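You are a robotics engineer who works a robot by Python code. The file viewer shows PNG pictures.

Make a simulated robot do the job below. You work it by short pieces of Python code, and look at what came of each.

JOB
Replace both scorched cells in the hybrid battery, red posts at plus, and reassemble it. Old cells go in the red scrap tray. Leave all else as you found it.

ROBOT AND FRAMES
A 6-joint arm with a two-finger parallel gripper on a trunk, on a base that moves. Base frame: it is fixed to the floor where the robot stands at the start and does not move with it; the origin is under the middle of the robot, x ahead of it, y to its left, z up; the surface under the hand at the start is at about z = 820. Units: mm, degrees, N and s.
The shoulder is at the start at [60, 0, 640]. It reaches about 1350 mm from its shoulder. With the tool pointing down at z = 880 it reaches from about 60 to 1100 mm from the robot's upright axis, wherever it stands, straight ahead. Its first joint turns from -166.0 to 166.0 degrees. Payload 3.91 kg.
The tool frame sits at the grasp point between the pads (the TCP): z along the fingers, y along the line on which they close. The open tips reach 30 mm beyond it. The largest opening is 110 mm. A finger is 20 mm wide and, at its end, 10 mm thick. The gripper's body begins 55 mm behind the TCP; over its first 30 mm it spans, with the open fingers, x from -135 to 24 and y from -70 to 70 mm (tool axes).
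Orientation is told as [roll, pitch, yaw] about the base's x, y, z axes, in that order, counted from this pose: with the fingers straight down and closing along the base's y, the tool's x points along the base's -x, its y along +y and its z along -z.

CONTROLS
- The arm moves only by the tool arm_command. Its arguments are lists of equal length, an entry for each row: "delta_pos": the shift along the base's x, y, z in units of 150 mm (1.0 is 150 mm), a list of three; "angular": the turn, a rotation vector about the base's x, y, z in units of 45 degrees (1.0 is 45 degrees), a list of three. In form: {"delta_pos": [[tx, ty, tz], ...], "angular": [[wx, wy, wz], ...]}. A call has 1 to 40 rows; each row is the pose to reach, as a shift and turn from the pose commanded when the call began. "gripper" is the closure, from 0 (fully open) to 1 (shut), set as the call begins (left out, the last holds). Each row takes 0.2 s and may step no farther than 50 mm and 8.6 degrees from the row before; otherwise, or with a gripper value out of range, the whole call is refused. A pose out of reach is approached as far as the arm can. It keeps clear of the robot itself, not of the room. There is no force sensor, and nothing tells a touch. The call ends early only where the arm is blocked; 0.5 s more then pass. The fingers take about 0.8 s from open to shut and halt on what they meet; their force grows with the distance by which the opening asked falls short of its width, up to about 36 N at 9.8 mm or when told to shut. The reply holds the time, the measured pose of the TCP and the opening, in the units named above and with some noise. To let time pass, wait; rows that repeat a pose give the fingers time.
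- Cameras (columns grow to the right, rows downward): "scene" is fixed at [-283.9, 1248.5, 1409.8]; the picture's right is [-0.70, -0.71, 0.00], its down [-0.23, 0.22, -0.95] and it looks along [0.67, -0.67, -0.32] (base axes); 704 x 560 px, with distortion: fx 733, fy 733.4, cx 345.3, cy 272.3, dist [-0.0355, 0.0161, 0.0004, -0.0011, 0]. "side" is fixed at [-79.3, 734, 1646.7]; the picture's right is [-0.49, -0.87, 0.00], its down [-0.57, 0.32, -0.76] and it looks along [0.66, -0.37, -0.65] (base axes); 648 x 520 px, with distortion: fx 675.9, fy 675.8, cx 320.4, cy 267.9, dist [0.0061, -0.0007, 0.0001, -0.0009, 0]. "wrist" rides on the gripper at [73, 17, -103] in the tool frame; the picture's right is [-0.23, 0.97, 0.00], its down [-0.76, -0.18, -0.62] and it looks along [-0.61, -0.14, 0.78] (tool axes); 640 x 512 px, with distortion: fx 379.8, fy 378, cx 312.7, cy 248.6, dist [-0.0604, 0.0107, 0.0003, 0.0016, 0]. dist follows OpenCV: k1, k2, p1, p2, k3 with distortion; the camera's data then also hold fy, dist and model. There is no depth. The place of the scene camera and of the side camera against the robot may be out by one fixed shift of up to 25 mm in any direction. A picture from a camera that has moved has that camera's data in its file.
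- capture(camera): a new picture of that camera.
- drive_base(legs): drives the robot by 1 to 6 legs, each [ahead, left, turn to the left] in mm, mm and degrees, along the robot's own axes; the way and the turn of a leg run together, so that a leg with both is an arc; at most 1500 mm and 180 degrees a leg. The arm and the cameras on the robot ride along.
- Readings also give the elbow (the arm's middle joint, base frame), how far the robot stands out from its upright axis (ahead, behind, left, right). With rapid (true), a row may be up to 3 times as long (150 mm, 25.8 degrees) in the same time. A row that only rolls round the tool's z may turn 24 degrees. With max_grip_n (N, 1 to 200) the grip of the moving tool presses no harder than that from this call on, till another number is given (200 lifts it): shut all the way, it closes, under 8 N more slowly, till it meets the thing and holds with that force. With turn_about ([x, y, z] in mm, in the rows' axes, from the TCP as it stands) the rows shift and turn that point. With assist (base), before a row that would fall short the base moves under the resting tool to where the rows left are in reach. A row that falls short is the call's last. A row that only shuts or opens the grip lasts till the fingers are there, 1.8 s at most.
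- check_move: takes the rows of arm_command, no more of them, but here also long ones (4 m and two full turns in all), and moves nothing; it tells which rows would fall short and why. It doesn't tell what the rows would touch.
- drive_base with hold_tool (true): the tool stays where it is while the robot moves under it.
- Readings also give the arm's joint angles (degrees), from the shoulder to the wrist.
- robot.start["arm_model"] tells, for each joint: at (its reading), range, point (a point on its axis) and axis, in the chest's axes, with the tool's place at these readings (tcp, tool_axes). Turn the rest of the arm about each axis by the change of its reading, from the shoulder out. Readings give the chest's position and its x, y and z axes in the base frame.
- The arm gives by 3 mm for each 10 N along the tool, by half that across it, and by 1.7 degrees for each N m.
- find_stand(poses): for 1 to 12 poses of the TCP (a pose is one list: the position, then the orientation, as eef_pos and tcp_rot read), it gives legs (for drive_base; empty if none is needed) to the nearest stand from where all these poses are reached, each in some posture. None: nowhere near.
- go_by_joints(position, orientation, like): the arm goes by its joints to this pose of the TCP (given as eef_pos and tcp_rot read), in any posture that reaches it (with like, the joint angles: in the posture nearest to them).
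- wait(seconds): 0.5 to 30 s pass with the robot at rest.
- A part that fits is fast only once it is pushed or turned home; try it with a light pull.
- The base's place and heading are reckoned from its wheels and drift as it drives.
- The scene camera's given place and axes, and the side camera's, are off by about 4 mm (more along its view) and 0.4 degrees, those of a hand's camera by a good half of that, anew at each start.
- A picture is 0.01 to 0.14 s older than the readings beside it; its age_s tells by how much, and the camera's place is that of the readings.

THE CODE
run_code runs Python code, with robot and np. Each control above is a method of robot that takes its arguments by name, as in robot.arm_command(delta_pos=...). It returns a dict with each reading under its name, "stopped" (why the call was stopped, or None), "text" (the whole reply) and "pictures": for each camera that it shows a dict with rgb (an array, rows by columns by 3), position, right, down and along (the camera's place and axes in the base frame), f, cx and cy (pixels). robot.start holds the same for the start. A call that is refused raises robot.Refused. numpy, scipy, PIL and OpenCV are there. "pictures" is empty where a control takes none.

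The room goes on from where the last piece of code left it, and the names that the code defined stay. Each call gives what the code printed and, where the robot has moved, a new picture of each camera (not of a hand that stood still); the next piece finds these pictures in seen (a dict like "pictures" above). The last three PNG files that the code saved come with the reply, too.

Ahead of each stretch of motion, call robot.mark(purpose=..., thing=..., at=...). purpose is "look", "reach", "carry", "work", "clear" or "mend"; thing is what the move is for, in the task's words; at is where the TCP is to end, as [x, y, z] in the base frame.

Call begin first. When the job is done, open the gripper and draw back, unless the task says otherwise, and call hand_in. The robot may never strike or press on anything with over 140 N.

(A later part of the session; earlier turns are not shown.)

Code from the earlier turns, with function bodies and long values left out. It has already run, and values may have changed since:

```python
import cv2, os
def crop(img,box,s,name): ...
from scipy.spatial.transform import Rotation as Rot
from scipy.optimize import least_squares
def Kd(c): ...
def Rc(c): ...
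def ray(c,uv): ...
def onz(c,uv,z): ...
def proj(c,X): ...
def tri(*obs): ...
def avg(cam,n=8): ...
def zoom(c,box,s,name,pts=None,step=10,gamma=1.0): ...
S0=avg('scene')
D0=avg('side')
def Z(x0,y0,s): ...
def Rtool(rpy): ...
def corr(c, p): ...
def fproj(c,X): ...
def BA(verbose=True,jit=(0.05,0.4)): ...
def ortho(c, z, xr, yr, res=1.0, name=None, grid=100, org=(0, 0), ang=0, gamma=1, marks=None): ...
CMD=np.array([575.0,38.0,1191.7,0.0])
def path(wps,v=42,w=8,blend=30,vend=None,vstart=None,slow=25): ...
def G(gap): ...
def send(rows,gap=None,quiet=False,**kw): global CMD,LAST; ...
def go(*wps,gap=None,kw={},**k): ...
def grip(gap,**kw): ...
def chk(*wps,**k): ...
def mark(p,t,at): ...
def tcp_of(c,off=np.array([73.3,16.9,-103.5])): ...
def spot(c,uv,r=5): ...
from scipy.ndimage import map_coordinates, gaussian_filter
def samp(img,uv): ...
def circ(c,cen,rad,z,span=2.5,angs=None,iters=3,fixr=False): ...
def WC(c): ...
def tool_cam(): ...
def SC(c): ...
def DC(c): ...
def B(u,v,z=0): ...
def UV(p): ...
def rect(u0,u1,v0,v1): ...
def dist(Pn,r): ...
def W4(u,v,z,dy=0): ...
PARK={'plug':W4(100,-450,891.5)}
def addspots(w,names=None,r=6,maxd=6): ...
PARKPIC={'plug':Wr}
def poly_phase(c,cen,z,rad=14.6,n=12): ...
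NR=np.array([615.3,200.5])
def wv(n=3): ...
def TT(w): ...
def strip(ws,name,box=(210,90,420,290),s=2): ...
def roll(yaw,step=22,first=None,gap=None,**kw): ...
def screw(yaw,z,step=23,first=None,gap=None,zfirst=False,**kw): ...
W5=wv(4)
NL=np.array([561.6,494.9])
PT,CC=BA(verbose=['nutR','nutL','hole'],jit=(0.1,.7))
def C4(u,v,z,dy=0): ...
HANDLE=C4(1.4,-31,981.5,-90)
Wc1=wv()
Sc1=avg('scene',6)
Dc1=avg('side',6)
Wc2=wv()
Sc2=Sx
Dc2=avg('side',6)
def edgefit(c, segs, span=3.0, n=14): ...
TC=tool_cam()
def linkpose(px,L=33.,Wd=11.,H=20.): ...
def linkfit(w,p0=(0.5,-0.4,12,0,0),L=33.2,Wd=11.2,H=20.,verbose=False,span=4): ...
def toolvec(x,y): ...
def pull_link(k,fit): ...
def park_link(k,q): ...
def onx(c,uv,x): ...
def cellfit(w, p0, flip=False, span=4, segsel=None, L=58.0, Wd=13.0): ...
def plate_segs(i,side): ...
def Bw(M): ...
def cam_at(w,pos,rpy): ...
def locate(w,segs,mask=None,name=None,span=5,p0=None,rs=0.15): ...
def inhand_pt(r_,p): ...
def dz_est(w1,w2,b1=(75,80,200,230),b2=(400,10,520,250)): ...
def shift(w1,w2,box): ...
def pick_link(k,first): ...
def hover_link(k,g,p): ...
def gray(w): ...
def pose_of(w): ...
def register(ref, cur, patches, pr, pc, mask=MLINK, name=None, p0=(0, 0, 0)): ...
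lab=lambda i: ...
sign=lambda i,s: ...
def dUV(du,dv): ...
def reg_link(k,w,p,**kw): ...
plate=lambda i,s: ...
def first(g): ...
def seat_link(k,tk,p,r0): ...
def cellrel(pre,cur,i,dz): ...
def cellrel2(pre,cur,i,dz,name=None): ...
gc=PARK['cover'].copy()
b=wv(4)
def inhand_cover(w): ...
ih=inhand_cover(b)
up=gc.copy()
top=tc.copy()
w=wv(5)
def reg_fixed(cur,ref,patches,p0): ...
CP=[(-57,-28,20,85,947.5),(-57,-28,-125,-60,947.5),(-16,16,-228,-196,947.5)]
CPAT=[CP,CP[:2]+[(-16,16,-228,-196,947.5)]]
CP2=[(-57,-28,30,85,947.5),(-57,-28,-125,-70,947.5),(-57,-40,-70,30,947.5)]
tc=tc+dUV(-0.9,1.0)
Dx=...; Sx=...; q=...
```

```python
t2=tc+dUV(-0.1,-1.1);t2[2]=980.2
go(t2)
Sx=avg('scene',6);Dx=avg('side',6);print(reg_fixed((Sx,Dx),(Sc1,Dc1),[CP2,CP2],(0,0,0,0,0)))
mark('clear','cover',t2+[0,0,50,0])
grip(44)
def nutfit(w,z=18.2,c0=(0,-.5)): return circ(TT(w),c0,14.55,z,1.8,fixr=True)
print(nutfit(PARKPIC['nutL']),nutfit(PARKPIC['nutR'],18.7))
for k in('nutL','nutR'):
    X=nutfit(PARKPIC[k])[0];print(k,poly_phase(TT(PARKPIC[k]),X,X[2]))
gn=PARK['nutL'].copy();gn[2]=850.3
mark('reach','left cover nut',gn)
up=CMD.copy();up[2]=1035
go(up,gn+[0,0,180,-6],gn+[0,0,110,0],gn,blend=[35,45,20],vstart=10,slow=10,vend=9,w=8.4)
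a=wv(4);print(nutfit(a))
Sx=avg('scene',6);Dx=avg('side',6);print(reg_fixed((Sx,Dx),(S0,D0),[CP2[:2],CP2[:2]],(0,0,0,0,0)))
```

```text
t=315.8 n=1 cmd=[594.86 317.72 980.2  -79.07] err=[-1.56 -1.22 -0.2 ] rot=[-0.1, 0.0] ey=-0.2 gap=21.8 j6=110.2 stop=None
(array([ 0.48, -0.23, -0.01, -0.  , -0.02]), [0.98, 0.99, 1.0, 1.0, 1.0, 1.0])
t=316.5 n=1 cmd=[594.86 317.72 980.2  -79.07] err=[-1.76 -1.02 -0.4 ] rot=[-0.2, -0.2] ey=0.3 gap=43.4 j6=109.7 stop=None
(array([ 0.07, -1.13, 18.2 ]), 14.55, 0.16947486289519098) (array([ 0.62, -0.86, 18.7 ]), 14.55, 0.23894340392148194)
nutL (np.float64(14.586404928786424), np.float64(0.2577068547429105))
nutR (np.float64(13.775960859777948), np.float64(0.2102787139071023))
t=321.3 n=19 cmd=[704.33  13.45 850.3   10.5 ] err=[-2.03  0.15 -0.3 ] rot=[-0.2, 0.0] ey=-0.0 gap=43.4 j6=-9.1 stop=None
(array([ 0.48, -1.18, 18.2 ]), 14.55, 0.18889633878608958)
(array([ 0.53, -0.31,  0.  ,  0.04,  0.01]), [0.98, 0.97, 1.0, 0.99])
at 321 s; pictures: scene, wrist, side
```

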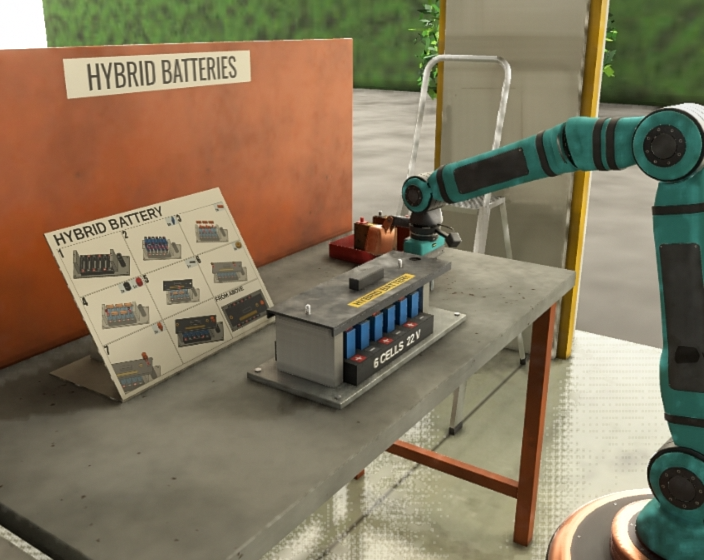

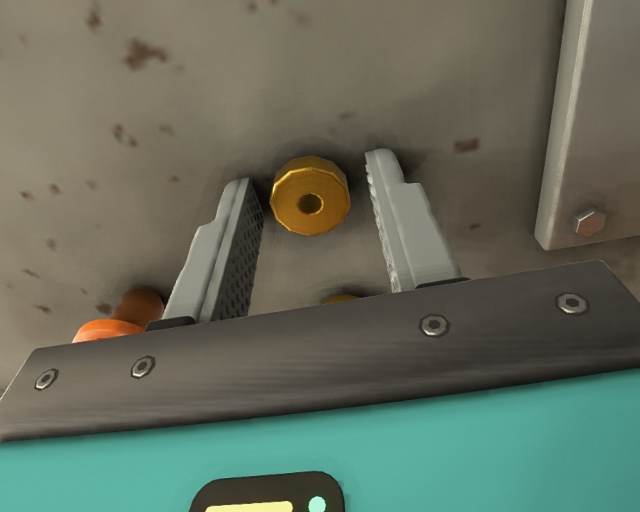

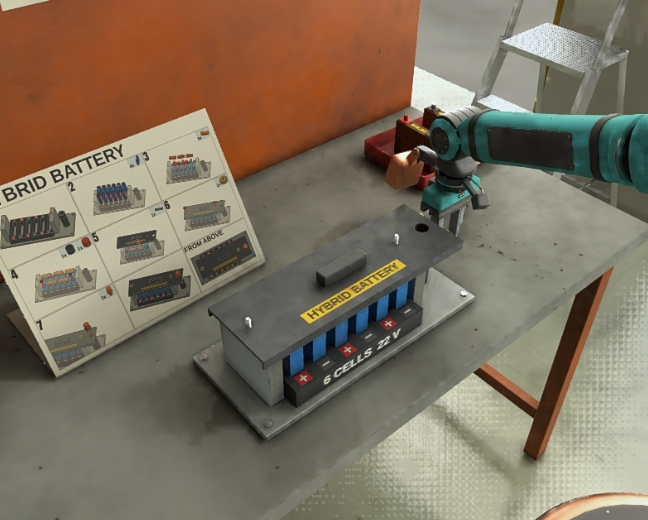

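```python
grip(0);b=wv(4);nb_=nutfit(b);print(nb_,poly_phase(TT(b),nb_[0],18.2))
mark('carry','left cover nut',[*NL,985])
up=gn.copy();up[2]=1048;up[3]=20
go(gn+[0,0,100,0],up,[*NL,1062,196],[*NL,1046,206],blend=[20,50,14],vstart=10,slow=6,vend=8,w=8.4)
w=wv(6);print(nutfit(w),tcp_of(w))
zoom(w,(260,90,360,240),7,'a.png',fproj(TC,[[0.5,-0.5,CMD[2]+.3-963],[0.5,-.5,CMD[2]+.3-947.5]]))
```

```text
t=322.3 n=1 cmd=[704.33  13.45 850.3   10.5 ] err=[0.67 1.45 0.3 ] rot=[-0.2, 0.1] ey=-0.1 gap=28.6 j6=-9.0 stop=None
(array([ 0.6 , -0.91, 18.2 ]), 14.55, 0.23553808625110495) (np.float64(15.057069767767954), np.float64(0.19490135788365148))
t=329.4 n=29 cmd=[ 561.6  494.9 1046.   206. ] err=[-3.  -1.   2.4] rot=[0.1, -0.2] ey=-0.2 gap=28.6 j6=-161.0 stop=None
(array([ 0.97, -1.24, 18.2 ]), 14.55, 0.2364458577888291) (array([ 559.34,  493.14, 1046.67]), array([   0.24,   -0.19, -154.17]))
at 329 s; pictures: scene, wrist, side, a.png
```

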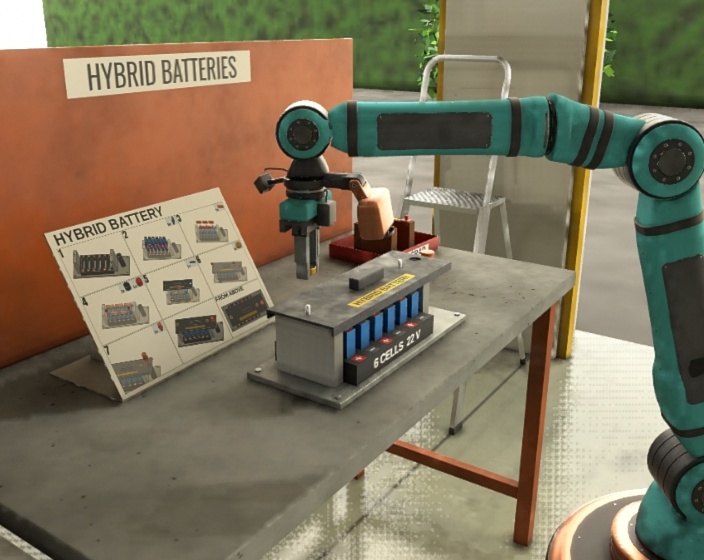

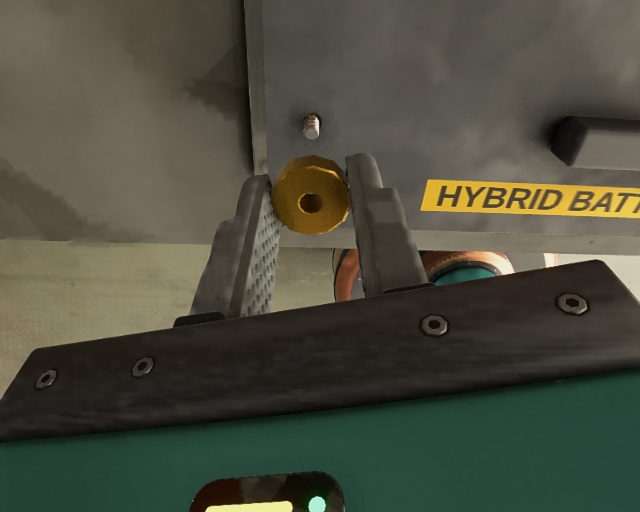

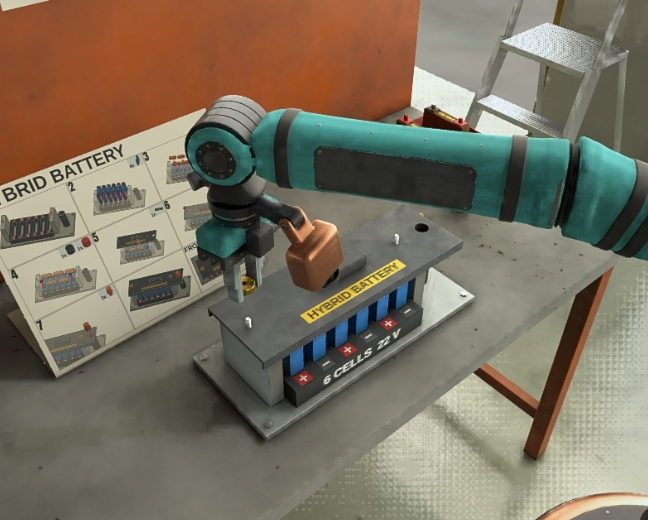

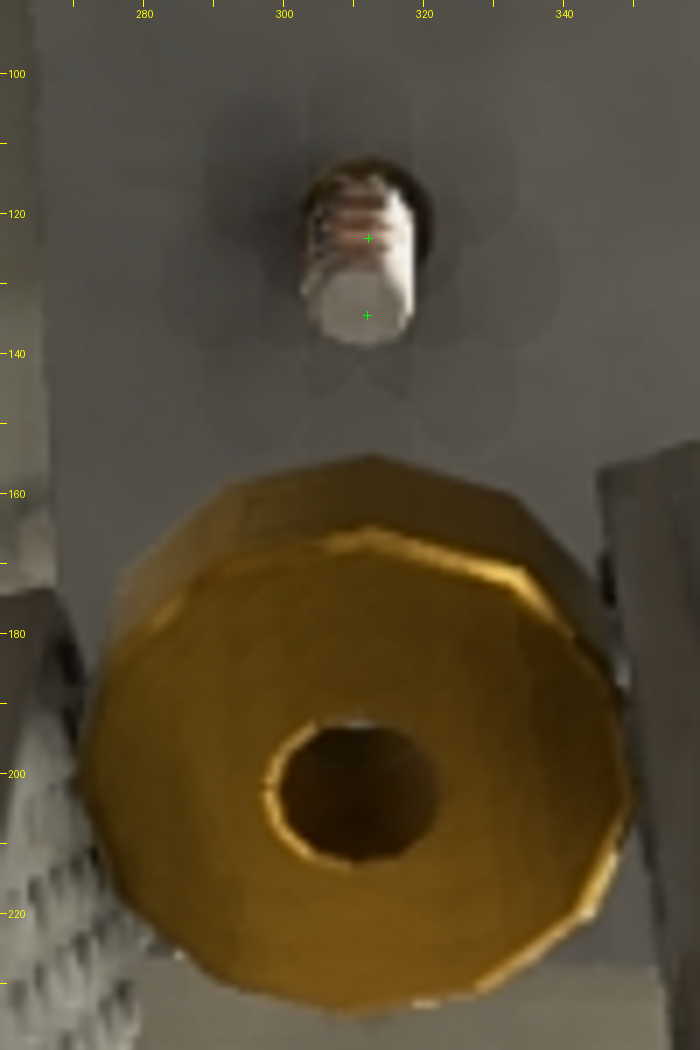

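```python
z8=Z(260,90,7)
st=onz(TC,z8(361,305),1047.0-962.6);hb=onz(TC,z8(358,792),18.2);print(st,hb,circ(TT(w),hb,4.3,18.2,1.0))
Rn=Rtool(tcp_of(w)[1]);d=Rn@(st-hb);print('offset',d)
WL_hover=w
tn=np.r_[NL+d[:2]*.7,985,206];print(tn)
mark('work','left cover nut',tn)
go(tn+[0,0,15,0],v=16,vend=5,slow=4)
w1=wv(4)
NM=[(262,158),(345,150),(378,150),(400,185),(432,290),(432,330),(175,340),(205,215),(240,172)]
print(register(w,w1,[(-57,-28,20,85,947.5),(-40,50,168,180,947.5),(-14,14,0,20,969)],st,hb+[0,0,15],mask=NM,name='a.png'))
```

```text
[ 0.99 -0.91 84.4 ] [ 0.54 -0.85 18.2 ] (array([ 0.36, -0.83, 18.2 ]), np.float64(4.254201459095157), 0.0573266463183586)
offset [  0.3  -0.1 -66.2]
[561.81 494.83 985.   206.  ]
t=330.6 n=4 cmd=[ 561.81  494.83 1000.    206.  ] err=[-0.81 -1.83 -0.3 ] rot=[0.1, -0.2] ey=-0.2 gap=28.6 j6=-161.1 stop=None
(array([-0.45, -4.16,  1.57]), array([ 0.07, -0.1 , -0.91]), [0.9, 0.8, 0.94])
at 331 s; pictures: scene, wrist, side, a.png
```

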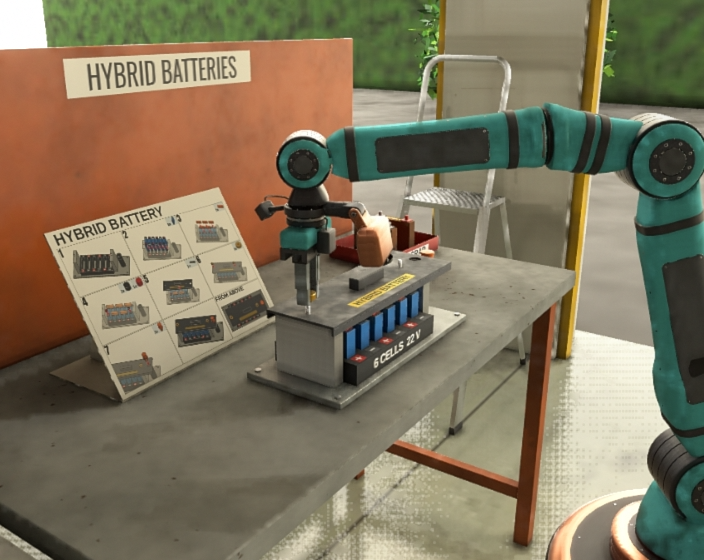

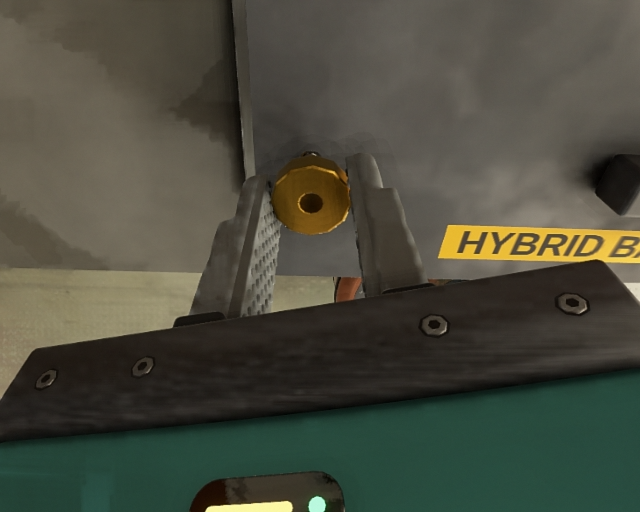

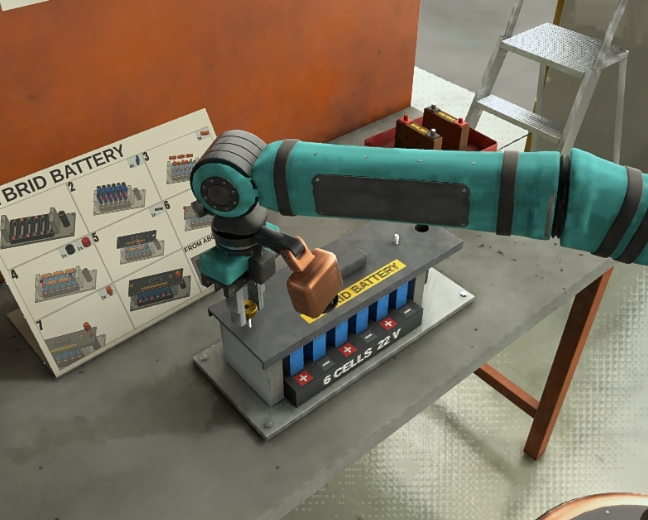

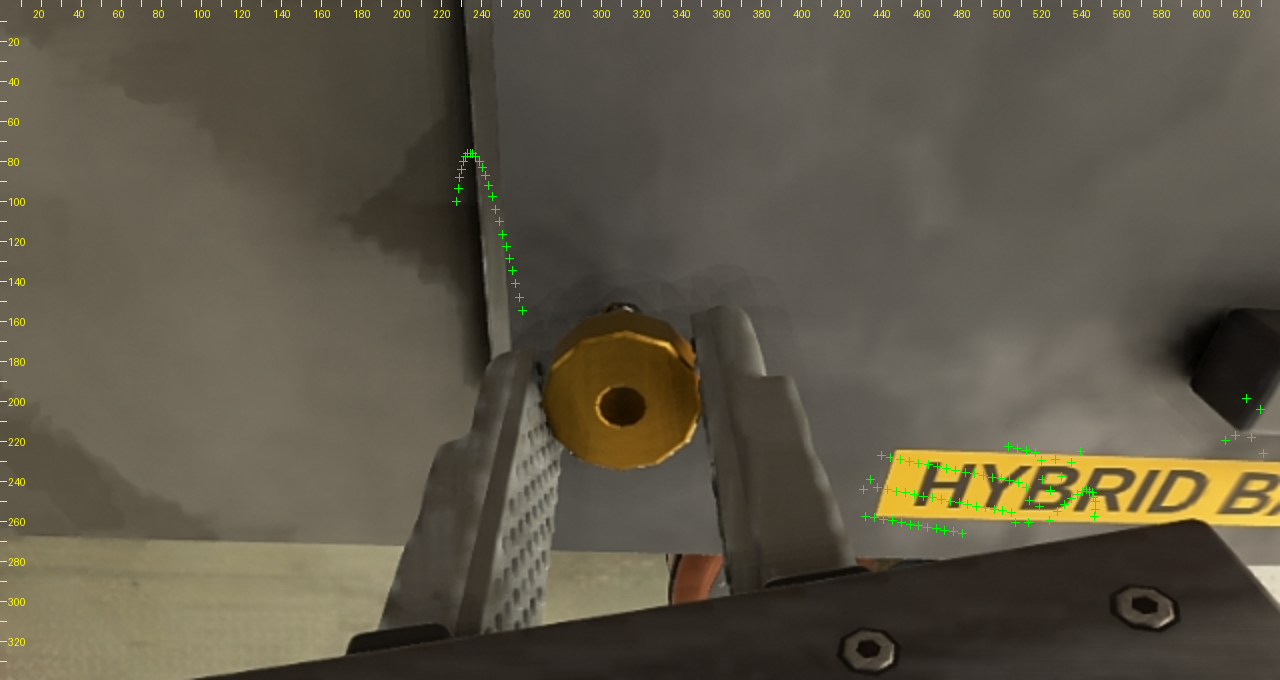

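```python
print(register(w,w1,[(-57,-28,45,85,947.5),(-57,-28,5,45,947.5)],st,hb+[0,0,15],mask=NM))
zoom(w1,(295,140,330,165),16,'a.png',step=5,gamma=.7)
print('hole near edge at hover',onz(TC,z8(366,157),1047-947.5))
for zz in(52,53): print(fproj(TC,[hb*[1,1,0]+[onz(TC,z8(366,157),99.5)[0]-st[0],onz(TC,z8(366,157),99.5)[1]-st[1],zz]]))
```

```text
(array([ 0.48, -0.52,  5.77]), array([-0.04,  0.03,  0.09]), [0.99, 0.99])
hole near edge at hover [ 6.48  0.7  99.5 ]
[[311.77 149.93]]
[[311.78 148.97]]
at 331 s; pictures: a.png
```

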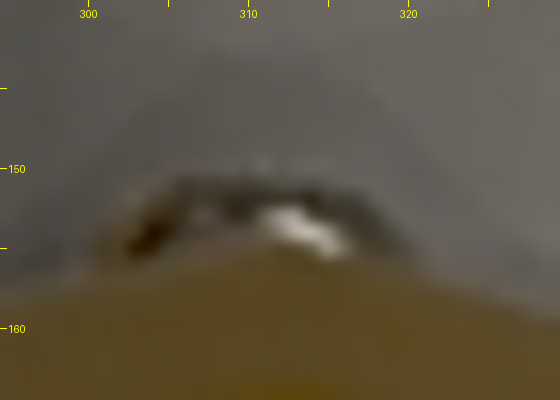

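```python
tn=tn+dUV(-0.35,0.4);NL2=tn[:2].copy()
go([*NL2,997.5,206],[*NL2,983.3,206],v=2.5,blend=1)
w2=wv(4);r_=register(w,w2,[(-57,-28,45,85,947.5),(-57,-28,5,45,947.5)],st,hb+[0,0,15],mask=NM);print(r_)
if r_[0][2]<-6:
    screw(-124,982.3,first=[8])
    w3=wv(4);print(tcp_of(w3),nutfit(w3),poly_phase(TT(w3),nutfit(w3)[0],18.2))
    strip([w2,w3],'a.png',box=(270,145,355,245),s=5)
```

```text
t=332.4 n=7 cmd=[561.4  495.16 983.3  206.  ] err=[-3.2  -0.36  0.2 ] rot=[0.1, -0.3] ey=-0.2 gap=28.6 j6=-161.0 stop=None
(array([ -0.69,   0.22, -10.79]), array([-0.03, -0.08,  0.02]), [0.99, 0.98])
t=336.0 n=15 cmd=[ 561.4   495.16  982.3  -124.  ] err=[-2.8  -3.16 -0.1 ] rot=[0.0, -0.2] ey=0.1 gap=28.6 j6=168.7 stop=None
(array([560.37, 493.3 , 982.19]), array([   0.24,   -0.21, -123.87])) (array([ 0.44, -0.79, 18.2 ]), 14.55, 0.1842979758224752) (np.float64(15.229589945875764), np.float64(0.14742452658686445))
at 336 s; pictures: scene, wrist, side, a.png
```

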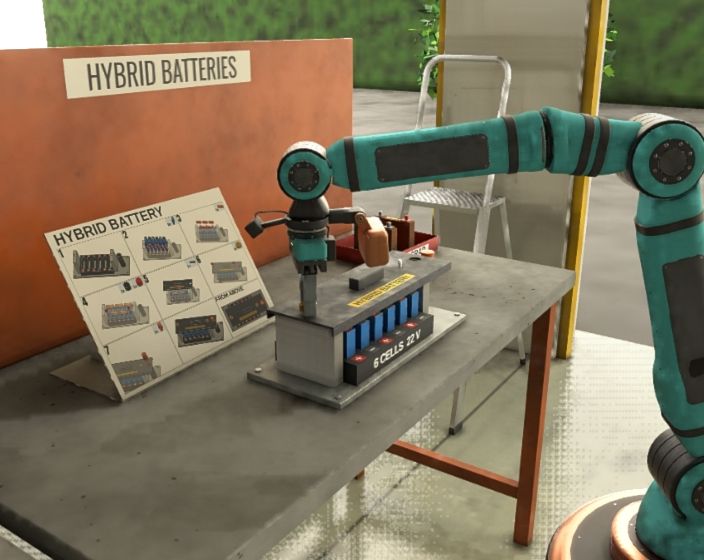

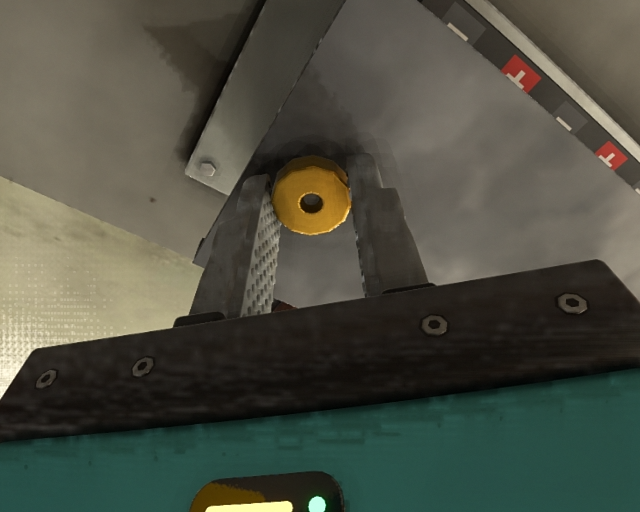

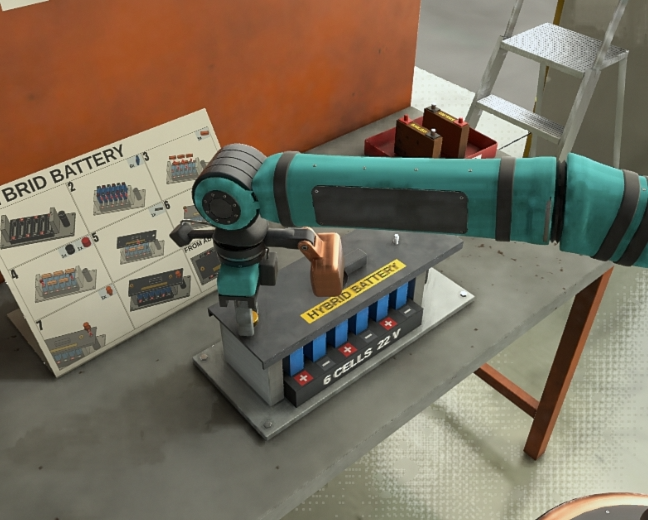

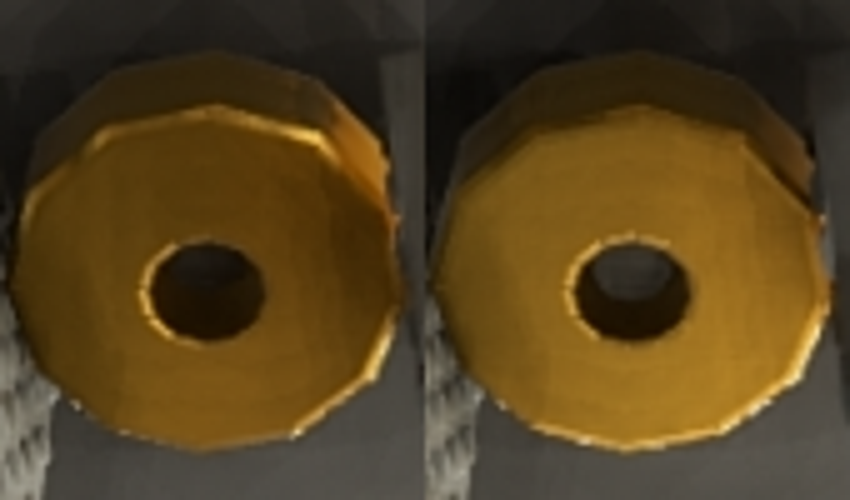

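```python
pics=[w3]
def stroke_in(N,y0,y1,z1,gap=40):
    send([CMD],gap,quiet=True)
    roll(y0,step=23,first=[12],quiet=True)
    grip(0,quiet=True)
    screw(y1,z1,first=[8])
    w_=wv(4);X=nutfit(w_)[0];print(X,poly_phase(TT(w_),X,18.2),tcp_of(w_)[0][2]);return w_
pics.append(stroke_in(NL2,206,-124,981.1))
pics.append(stroke_in(NL2,206,-124,979.9))
strip(pics,'a.png',box=(285,180,340,225),s=8)
```

```text
t=344.5 n=15 cmd=[ 561.4   495.16  981.1  -124.  ] err=[-2.3  -1.36  0.6 ] rot=[0.3, 0.1] ey=0.0 gap=28.8 j6=168.8 stop=None
[-0.22 -0.86 18.2 ] (np.float64(14.871429315226239), np.float64(0.1511488067909658)) 981.5898615415133
t=353.0 n=15 cmd=[ 561.4   495.16  979.9  -124.  ] err=[-2.5  -0.56  0.9 ] rot=[0.1, 0.0] ey=0.0 gap=28.5 j6=168.7 stop=None
[-0.78 -0.94 18.2 ] (np.float64(13.881334371536246), np.float64(0.16335691813621755)) 980.2104618561442
at 353 s; pictures: scene, wrist, side, a.png
```

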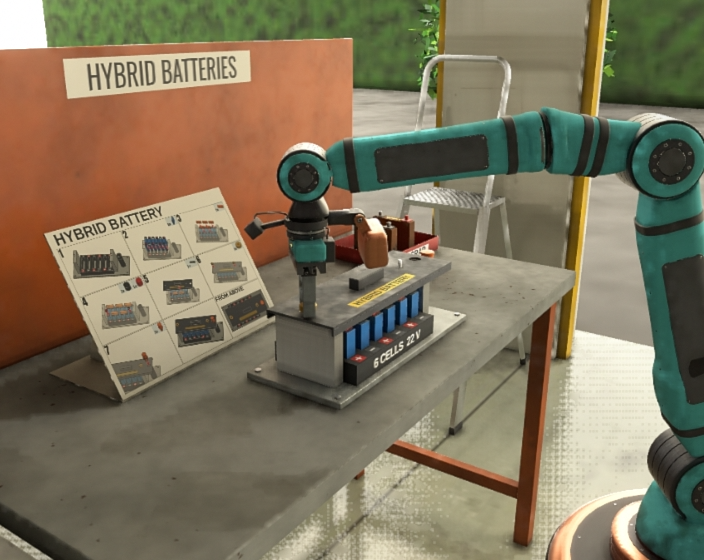

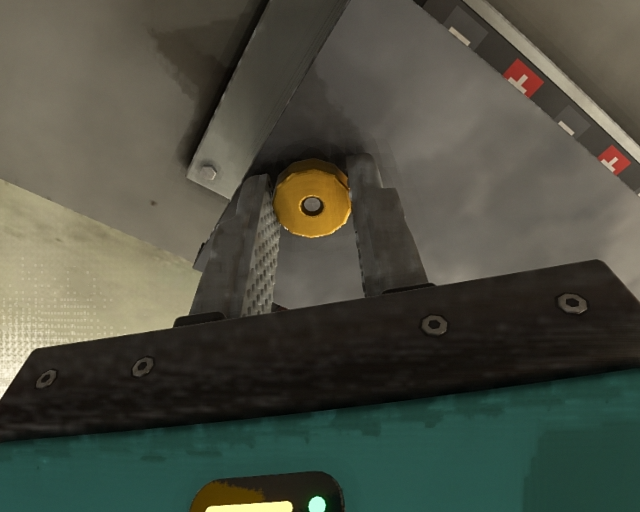

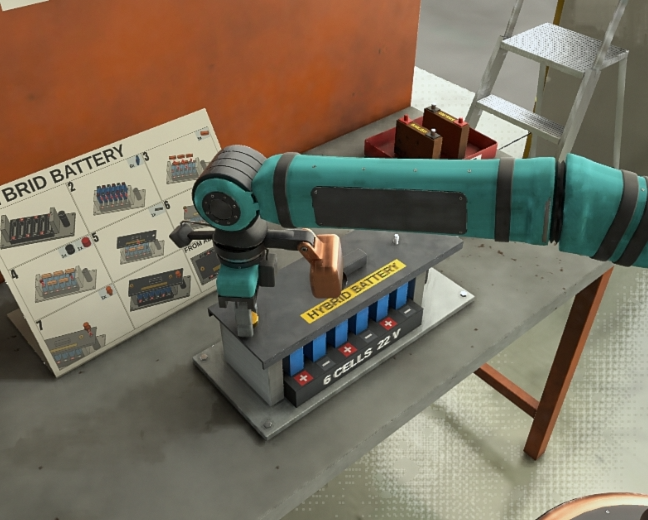

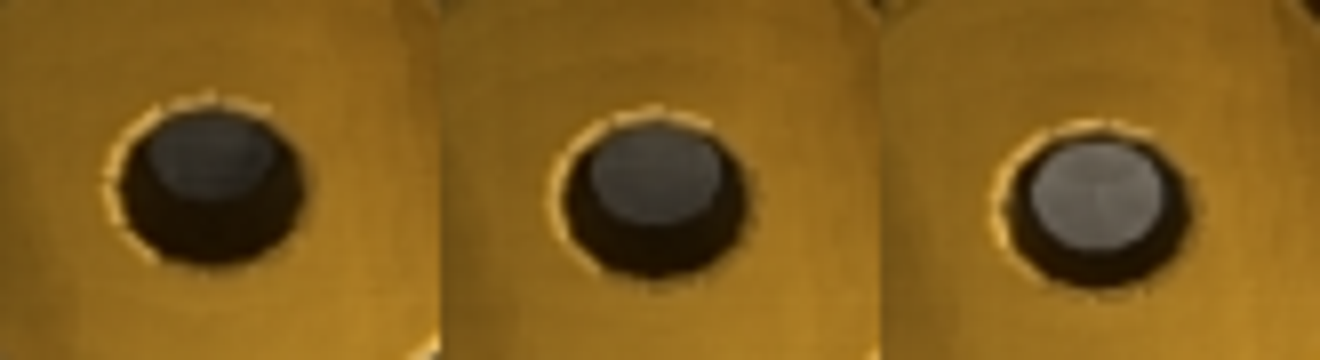

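```python
pics.append(stroke_in(NL2,206,-124,979.3))
send([CMD],40,quiet=True);roll(56,step=23,first=[12],quiet=True);grip(0,quiet=True)
def tight_state():
    w_=wv(4);X=nutfit(w_)[0];ph=poly_phase(TT(w_),X,18.2)
    ey=(LAST['tcp_rot'][2]-CMD[3]+180)%360-180;ey2=(tcp_of(w_)[1][2]-CMD[3]+180)%360-180
    print('yaw',CMD[3],'lag',round(ey,2),round(ey2,2),'phase',np.round(ph,2),'gap',LAST['finger_gap'],X[:2]);return w_,ph[0],(ey+ey2)/2
w_,ph0,l0=tight_state()
roll(-34,step=20,first=[10],quiet=True);w_,ph,l=tight_state()
while CMD[3]>-122 and abs((ph-ph0+15)%30-15)<3 and l<1.0:
    roll(max(CMD[3]-12,-124),step=6,quiet=True);w_,ph,l=tight_state()
strip([pics[-1],w_,W5],'a.png',box=(270,145,355,245),s=5)
```

```text
t=361.6 n=15 cmd=[ 561.4   495.16  979.3  -124.  ] err=[-1.1  -1.76  0.2 ] rot=[0.1, 0.0] ey=-0.2 gap=28.8 j6=169.0 stop=None
[-0.22 -0.88 18.2 ] (np.float64(14.439050859705576), np.float64(0.14594108393001173)) 979.0911739492584
yaw 56.0 lag 0.1 0.05 phase [14.23  0.14] gap 28.5 [ 0.87 -0.55]
yaw -34.0 lag 0.0 0.07 phase [16.11  0.18] gap 28.5 [ 0.9  -0.54]
yaw -46.0 lag -0.1 -0.13 phase [15.33  0.19] gap 28.5 [ 0.87 -0.55]
yaw -58.0 lag 0.0 -0.0 phase [14.23  0.19] gap 28.5 [ 0.88 -0.65]
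yaw -70.0 lag 0.2 0.2 phase [13.67  0.16] gap 28.5 [ 0.77 -0.51]
yaw -82.0 lag 0.4 0.43 phase [14.41  0.18] gap 28.5 [ 0.77 -0.58]
yaw -94.0 lag 1.1 0.98 phase [5.07 0.13] gap 28.5 [ 0.29 -0.61]
at 371 s; pictures: scene, wrist, side, a.png
```

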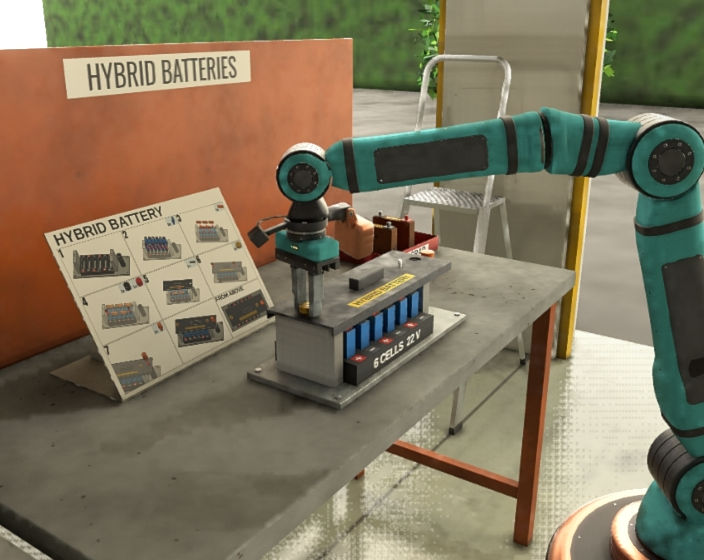

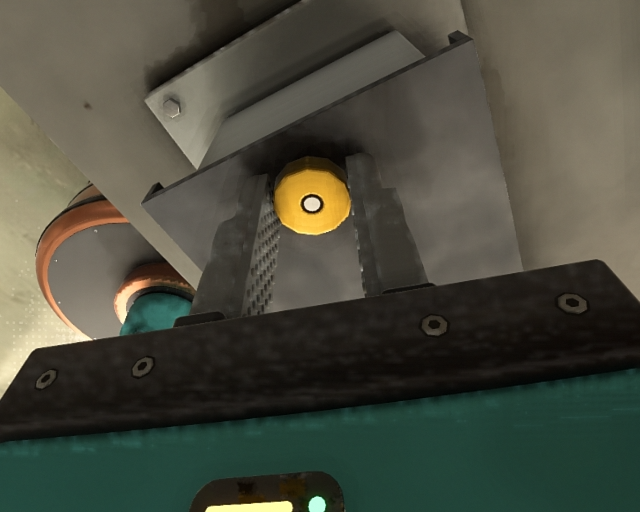

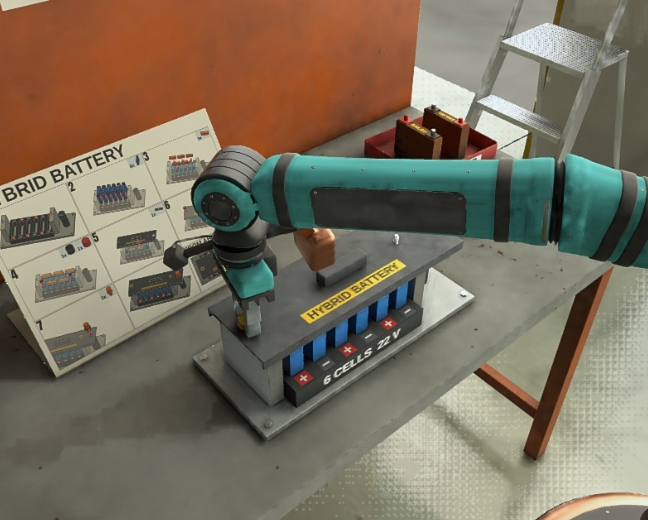

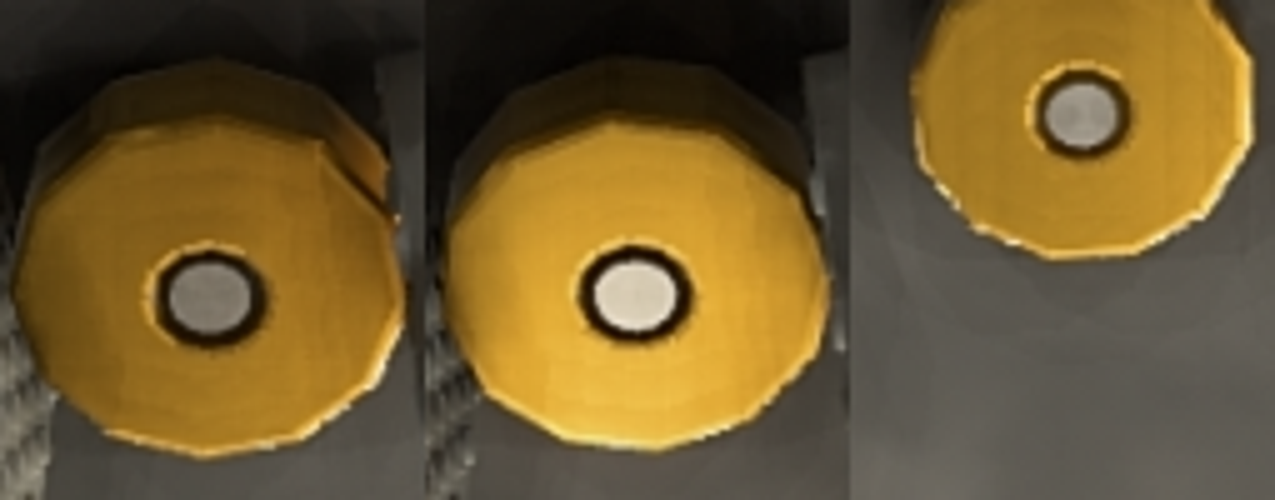

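```python
mark('clear','left cover nut',[*NL2,1030])
grip(44)
wl=wv(4);print(poly_phase(WC(wl),circ(WC(wl),PT['nutL'],14.5,962.35,2)[0],962.35))
gn=PARK['nutR'].copy();gn[2]=850.3
mark('reach','right cover nut',gn)
up=CMD.copy();up[2]=1035
go(up,gn+[0,0,180,-4],gn+[0,0,110,0],gn,blend=[30,45,20],vstart=10,slow=10,vend=9,w=8.4)
a=wv(4);na=nutfit(a);print(na)
assert np.abs(na[0][:2]-[.5,-.6]).max()<1.6
grip(0);b=wv(4);nb_=nutfit(b);print(nb_,poly_phase(TT(b),nb_[0],18.2))
mark('carry','right cover nut',[*NR,985])
up=gn.copy();up[2]=1030;up[3]=28
go(gn+[0,0,95,0],up,[*NR,1062,172],[*NR,1046,185.5],blend=[20,50,14],vstart=10,slow=6,vend=8,w=8.4)
w=wv(6);print(nutfit(w),tcp_of(w))
zoom(w,(260,90,360,240),7,'a.png',fproj(TC,[[0.5,-0.5,CMD[2]+.3-963],[0.5,-.5,CMD[2]+.3-947.5]]))
```

```text
t=372.0 n=1 cmd=[561.4  495.16 979.3  -94.  ] err=[-2.8  -1.66  0.5 ] rot=[-0.2, -0.4] ey=-0.1 gap=43.8 j6=138.9 stop=None
(np.float64(20.708619502847455), np.float64(0.20134339706655383))
t=377.4 n=21 cmd=[778.07  27.13 850.3   10.5 ] err=[-0.47 -0.63  0.9 ] rot=[-0.1, 0.0] ey=-0.2 gap=43.8 j6=-8.3 stop=None
(array([ 0.99, -0.5 , 18.2 ]), 14.55, 0.17868376845709655)
t=378.4 n=1 cmd=[778.07  27.13 850.3   10.5 ] err=[-1.27 -0.03  0.5 ] rot=[-0.2, 0.1] ey=-0.2 gap=28.4 j6=-8.2 stop=None
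(array([ 0.42, -0.79, 18.2 ]), 14.55, 0.27068733282516266) (np.float64(13.03178504727794), np.float64(0.16521549314276252))
t=384.0 n=25 cmd=[ 615.3  200.5 1046.   185.5] err=[ 0.3  0.1 -0.2] rot=[0.0, -0.1] ey=0.0 gap=28.4 j6=-165.5 stop=None
(array([ 0.52, -1.  , 18.2 ]), 14.55, 0.19289534053417423) (array([ 614.93,  200.57, 1047.65]), array([   0.13,   -0.23, -174.46]))
at 384 s; pictures: scene, wrist, side, a.png
```

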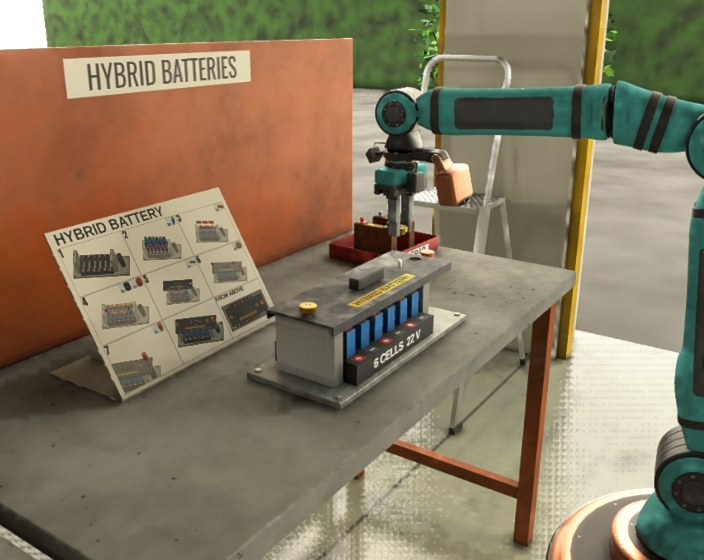

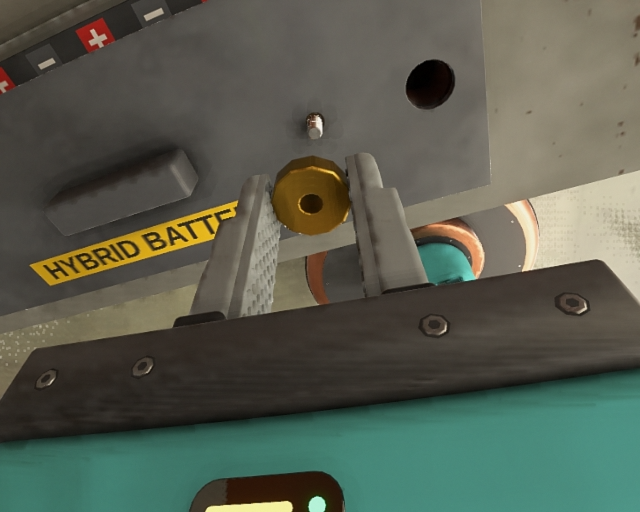

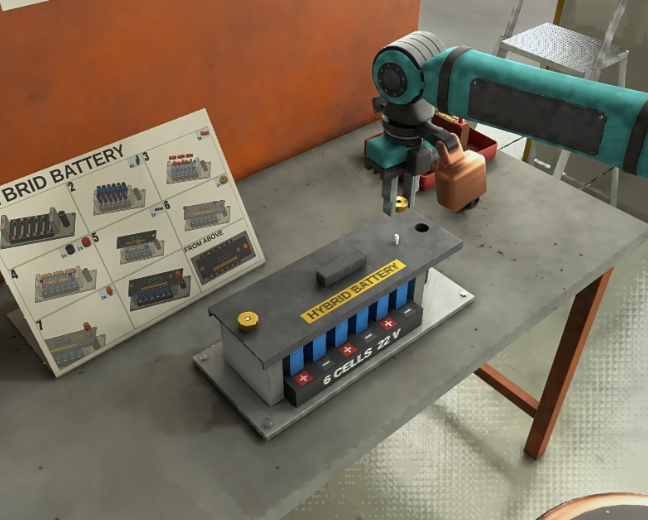

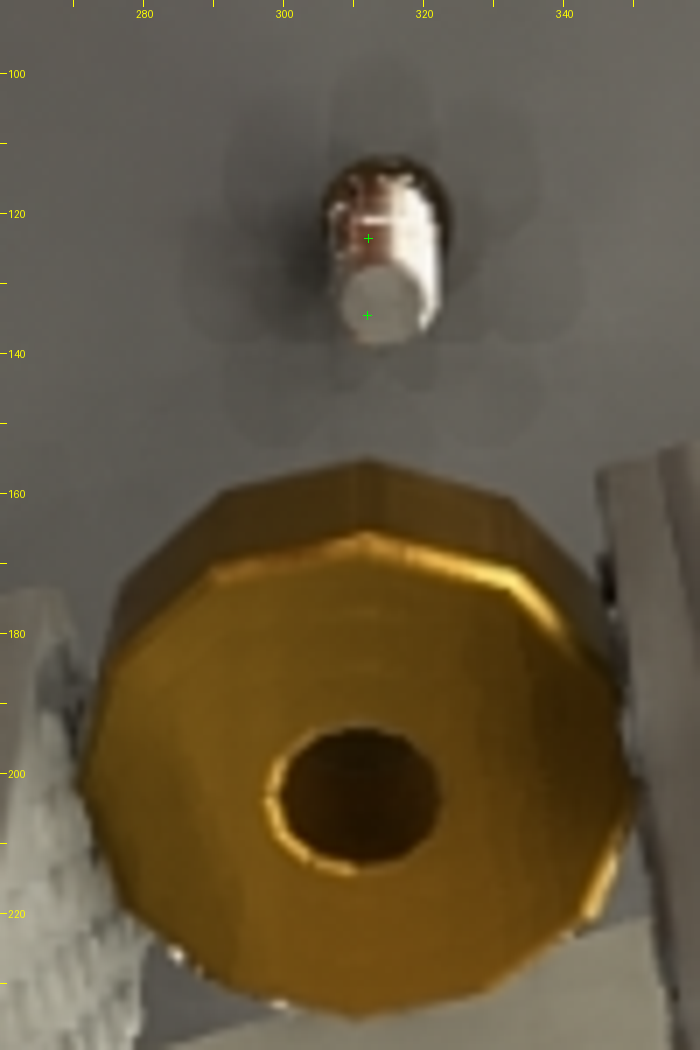

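```python
st=onz(TC,z8(382,303),1046.9-962.6);hb=circ(TT(w),onz(TC,z8(360,797),18.2),4.3,18.2,1.0)[0];print(st,hb)
Rn=Rtool(tcp_of(w)[1]);d=Rn@(st-hb);print('offset',d)
tn=np.r_[NR+d[:2]*.7,985,185.5];print(tn)
mark('work','right cover nut',tn)
go(tn+[0,0,15,0],v=16,vend=5,slow=4)
w1=wv(4)
RP=[(-57,-28,-125,-85,947.5),(-16,16,-228,-196,947.5),(-14,14,-78,-55,969)]
r_=register(w,w1,RP,st,hb+[0,0,15],mask=NM,name='a.png');print(r_)
```

```text
[ 0.83  0.61 84.3 ] [ 0.12 -0.82 18.2 ]
offset [  0.6   -1.54 -66.1 ]
[615.72 199.43 985.   185.5 ]
t=385.2 n=4 cmd=[ 615.72  199.43 1000.    185.5 ] err=[-1.12  0.47  0.  ] rot=[0.0, -0.1] ey=0.0 gap=28.4 j6=-165.7 stop=None
(array([0.03, 0.64, 5.13]), array([-0.01,  0.06,  0.03]), [1.0, 0.97])
at 385 s; pictures: scene, wrist, side, a.png
```

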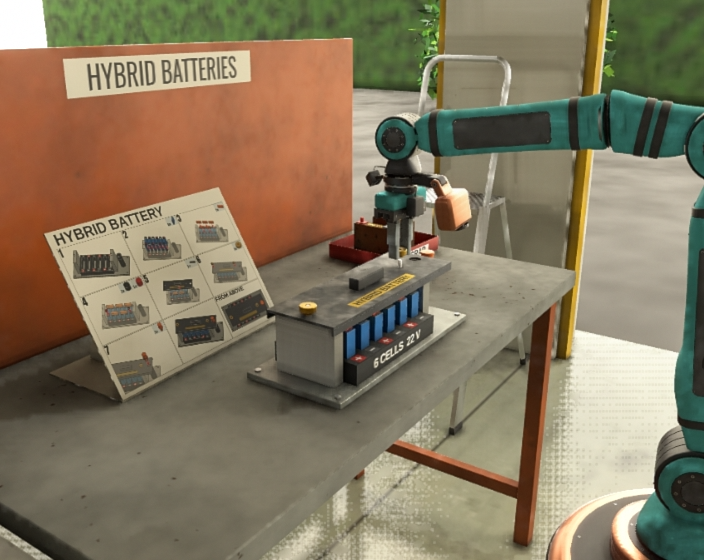

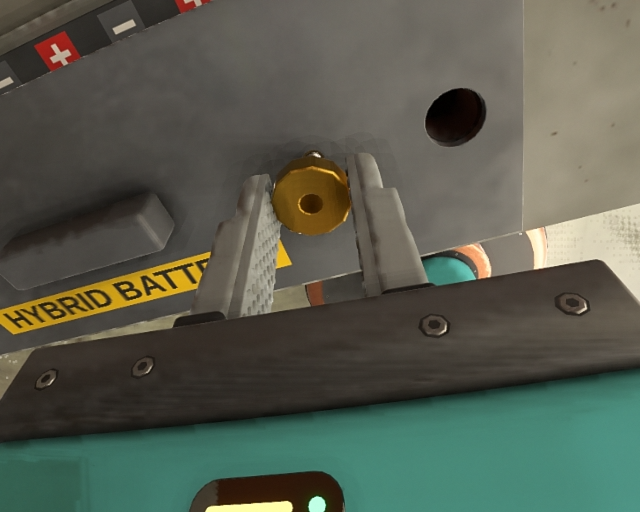

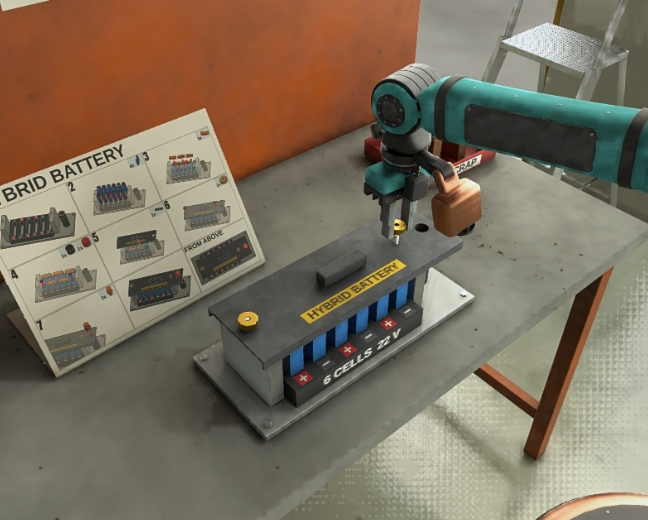

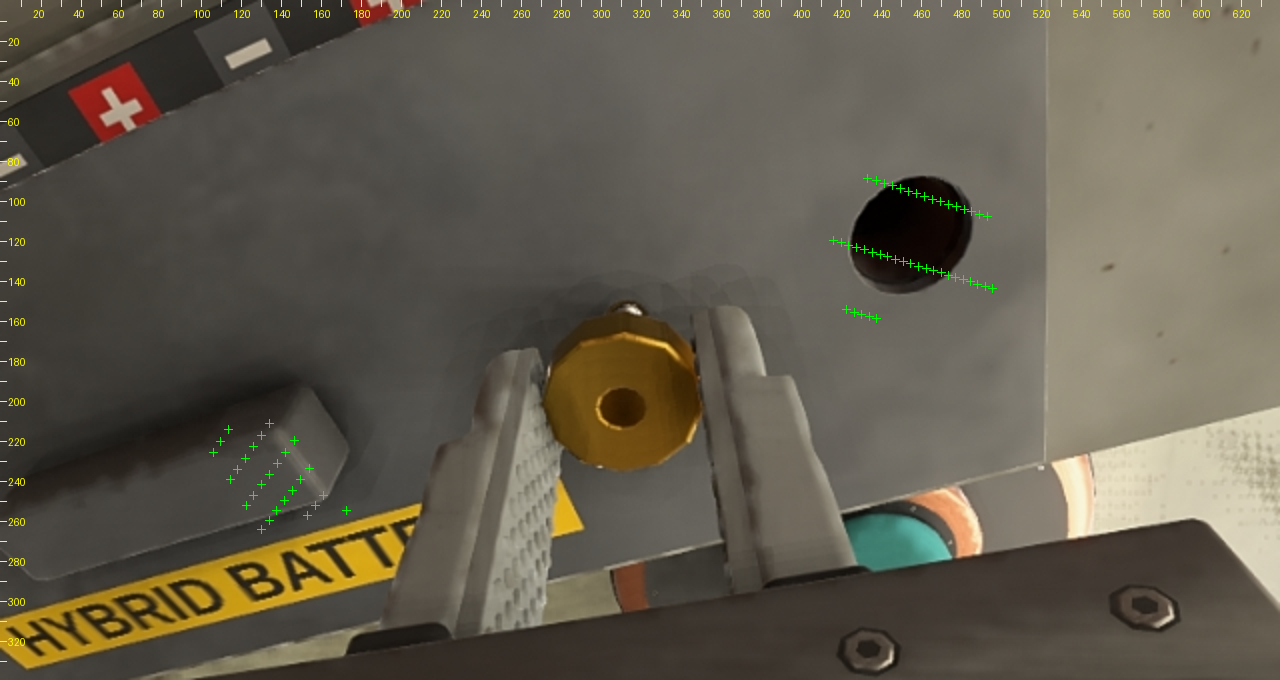

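```python
WR_hover=w
tn=tn+dUV(0,-0.45);NR2=tn[:2].copy()
go([*NR2,997.5,185.5],[*NR2,983.3,185.5],v=2.5,blend=1)
w2=wv(4);r_=register(w,w2,RP,st,hb+[0,0,15],mask=NM);print(r_)
assert r_[0][2]<-6
screw(-144.5,982.3,first=[8])
w3=wv(4);print(tcp_of(w3),nutfit(w3))
pics=[w2,w3,stroke_in(NR2,185.5,-144.5,981.1)]
strip(pics,'a.png',box=(285,180,340,225),s=8)
```

```text
t=386.9 n=7 cmd=[615.8  198.98 983.3  185.5 ] err=[-1.7   0.92  0.2 ] rot=[0.0, -0.1] ey=0.0 gap=28.4 j6=-165.7 stop=None
(array([ -1.  ,   0.47, -11.18]), array([-0.08,  0.08,  0.04]), [1.0, 0.96])
t=390.5 n=15 cmd=[ 615.8   198.98  982.3  -144.5 ] err=[-1.5  -0.68  0.6 ] rot=[0.1, -0.1] ey=-0.1 gap=28.4 j6=164.5 stop=None
(array([614.78, 198.2 , 982.52]), array([   0.2 ,   -0.22, -144.53])) (array([ 0.41, -0.85, 18.2 ]), 14.55, 0.22478935943562295)
t=398.9 n=15 cmd=[ 615.8   198.98  981.1  -144.5 ] err=[-0.2   0.22 -0.2 ] rot=[-0.1, -0.3] ey=-0.1 gap=28.8 j6=164.4 stop=None
[ 0.43 -0.89 18.2 ] (np.float64(15.142123582730129), np.float64(0.15549672489675914)) 981.6772657905376
at 399 s; pictures: scene, wrist, side, a.png
```

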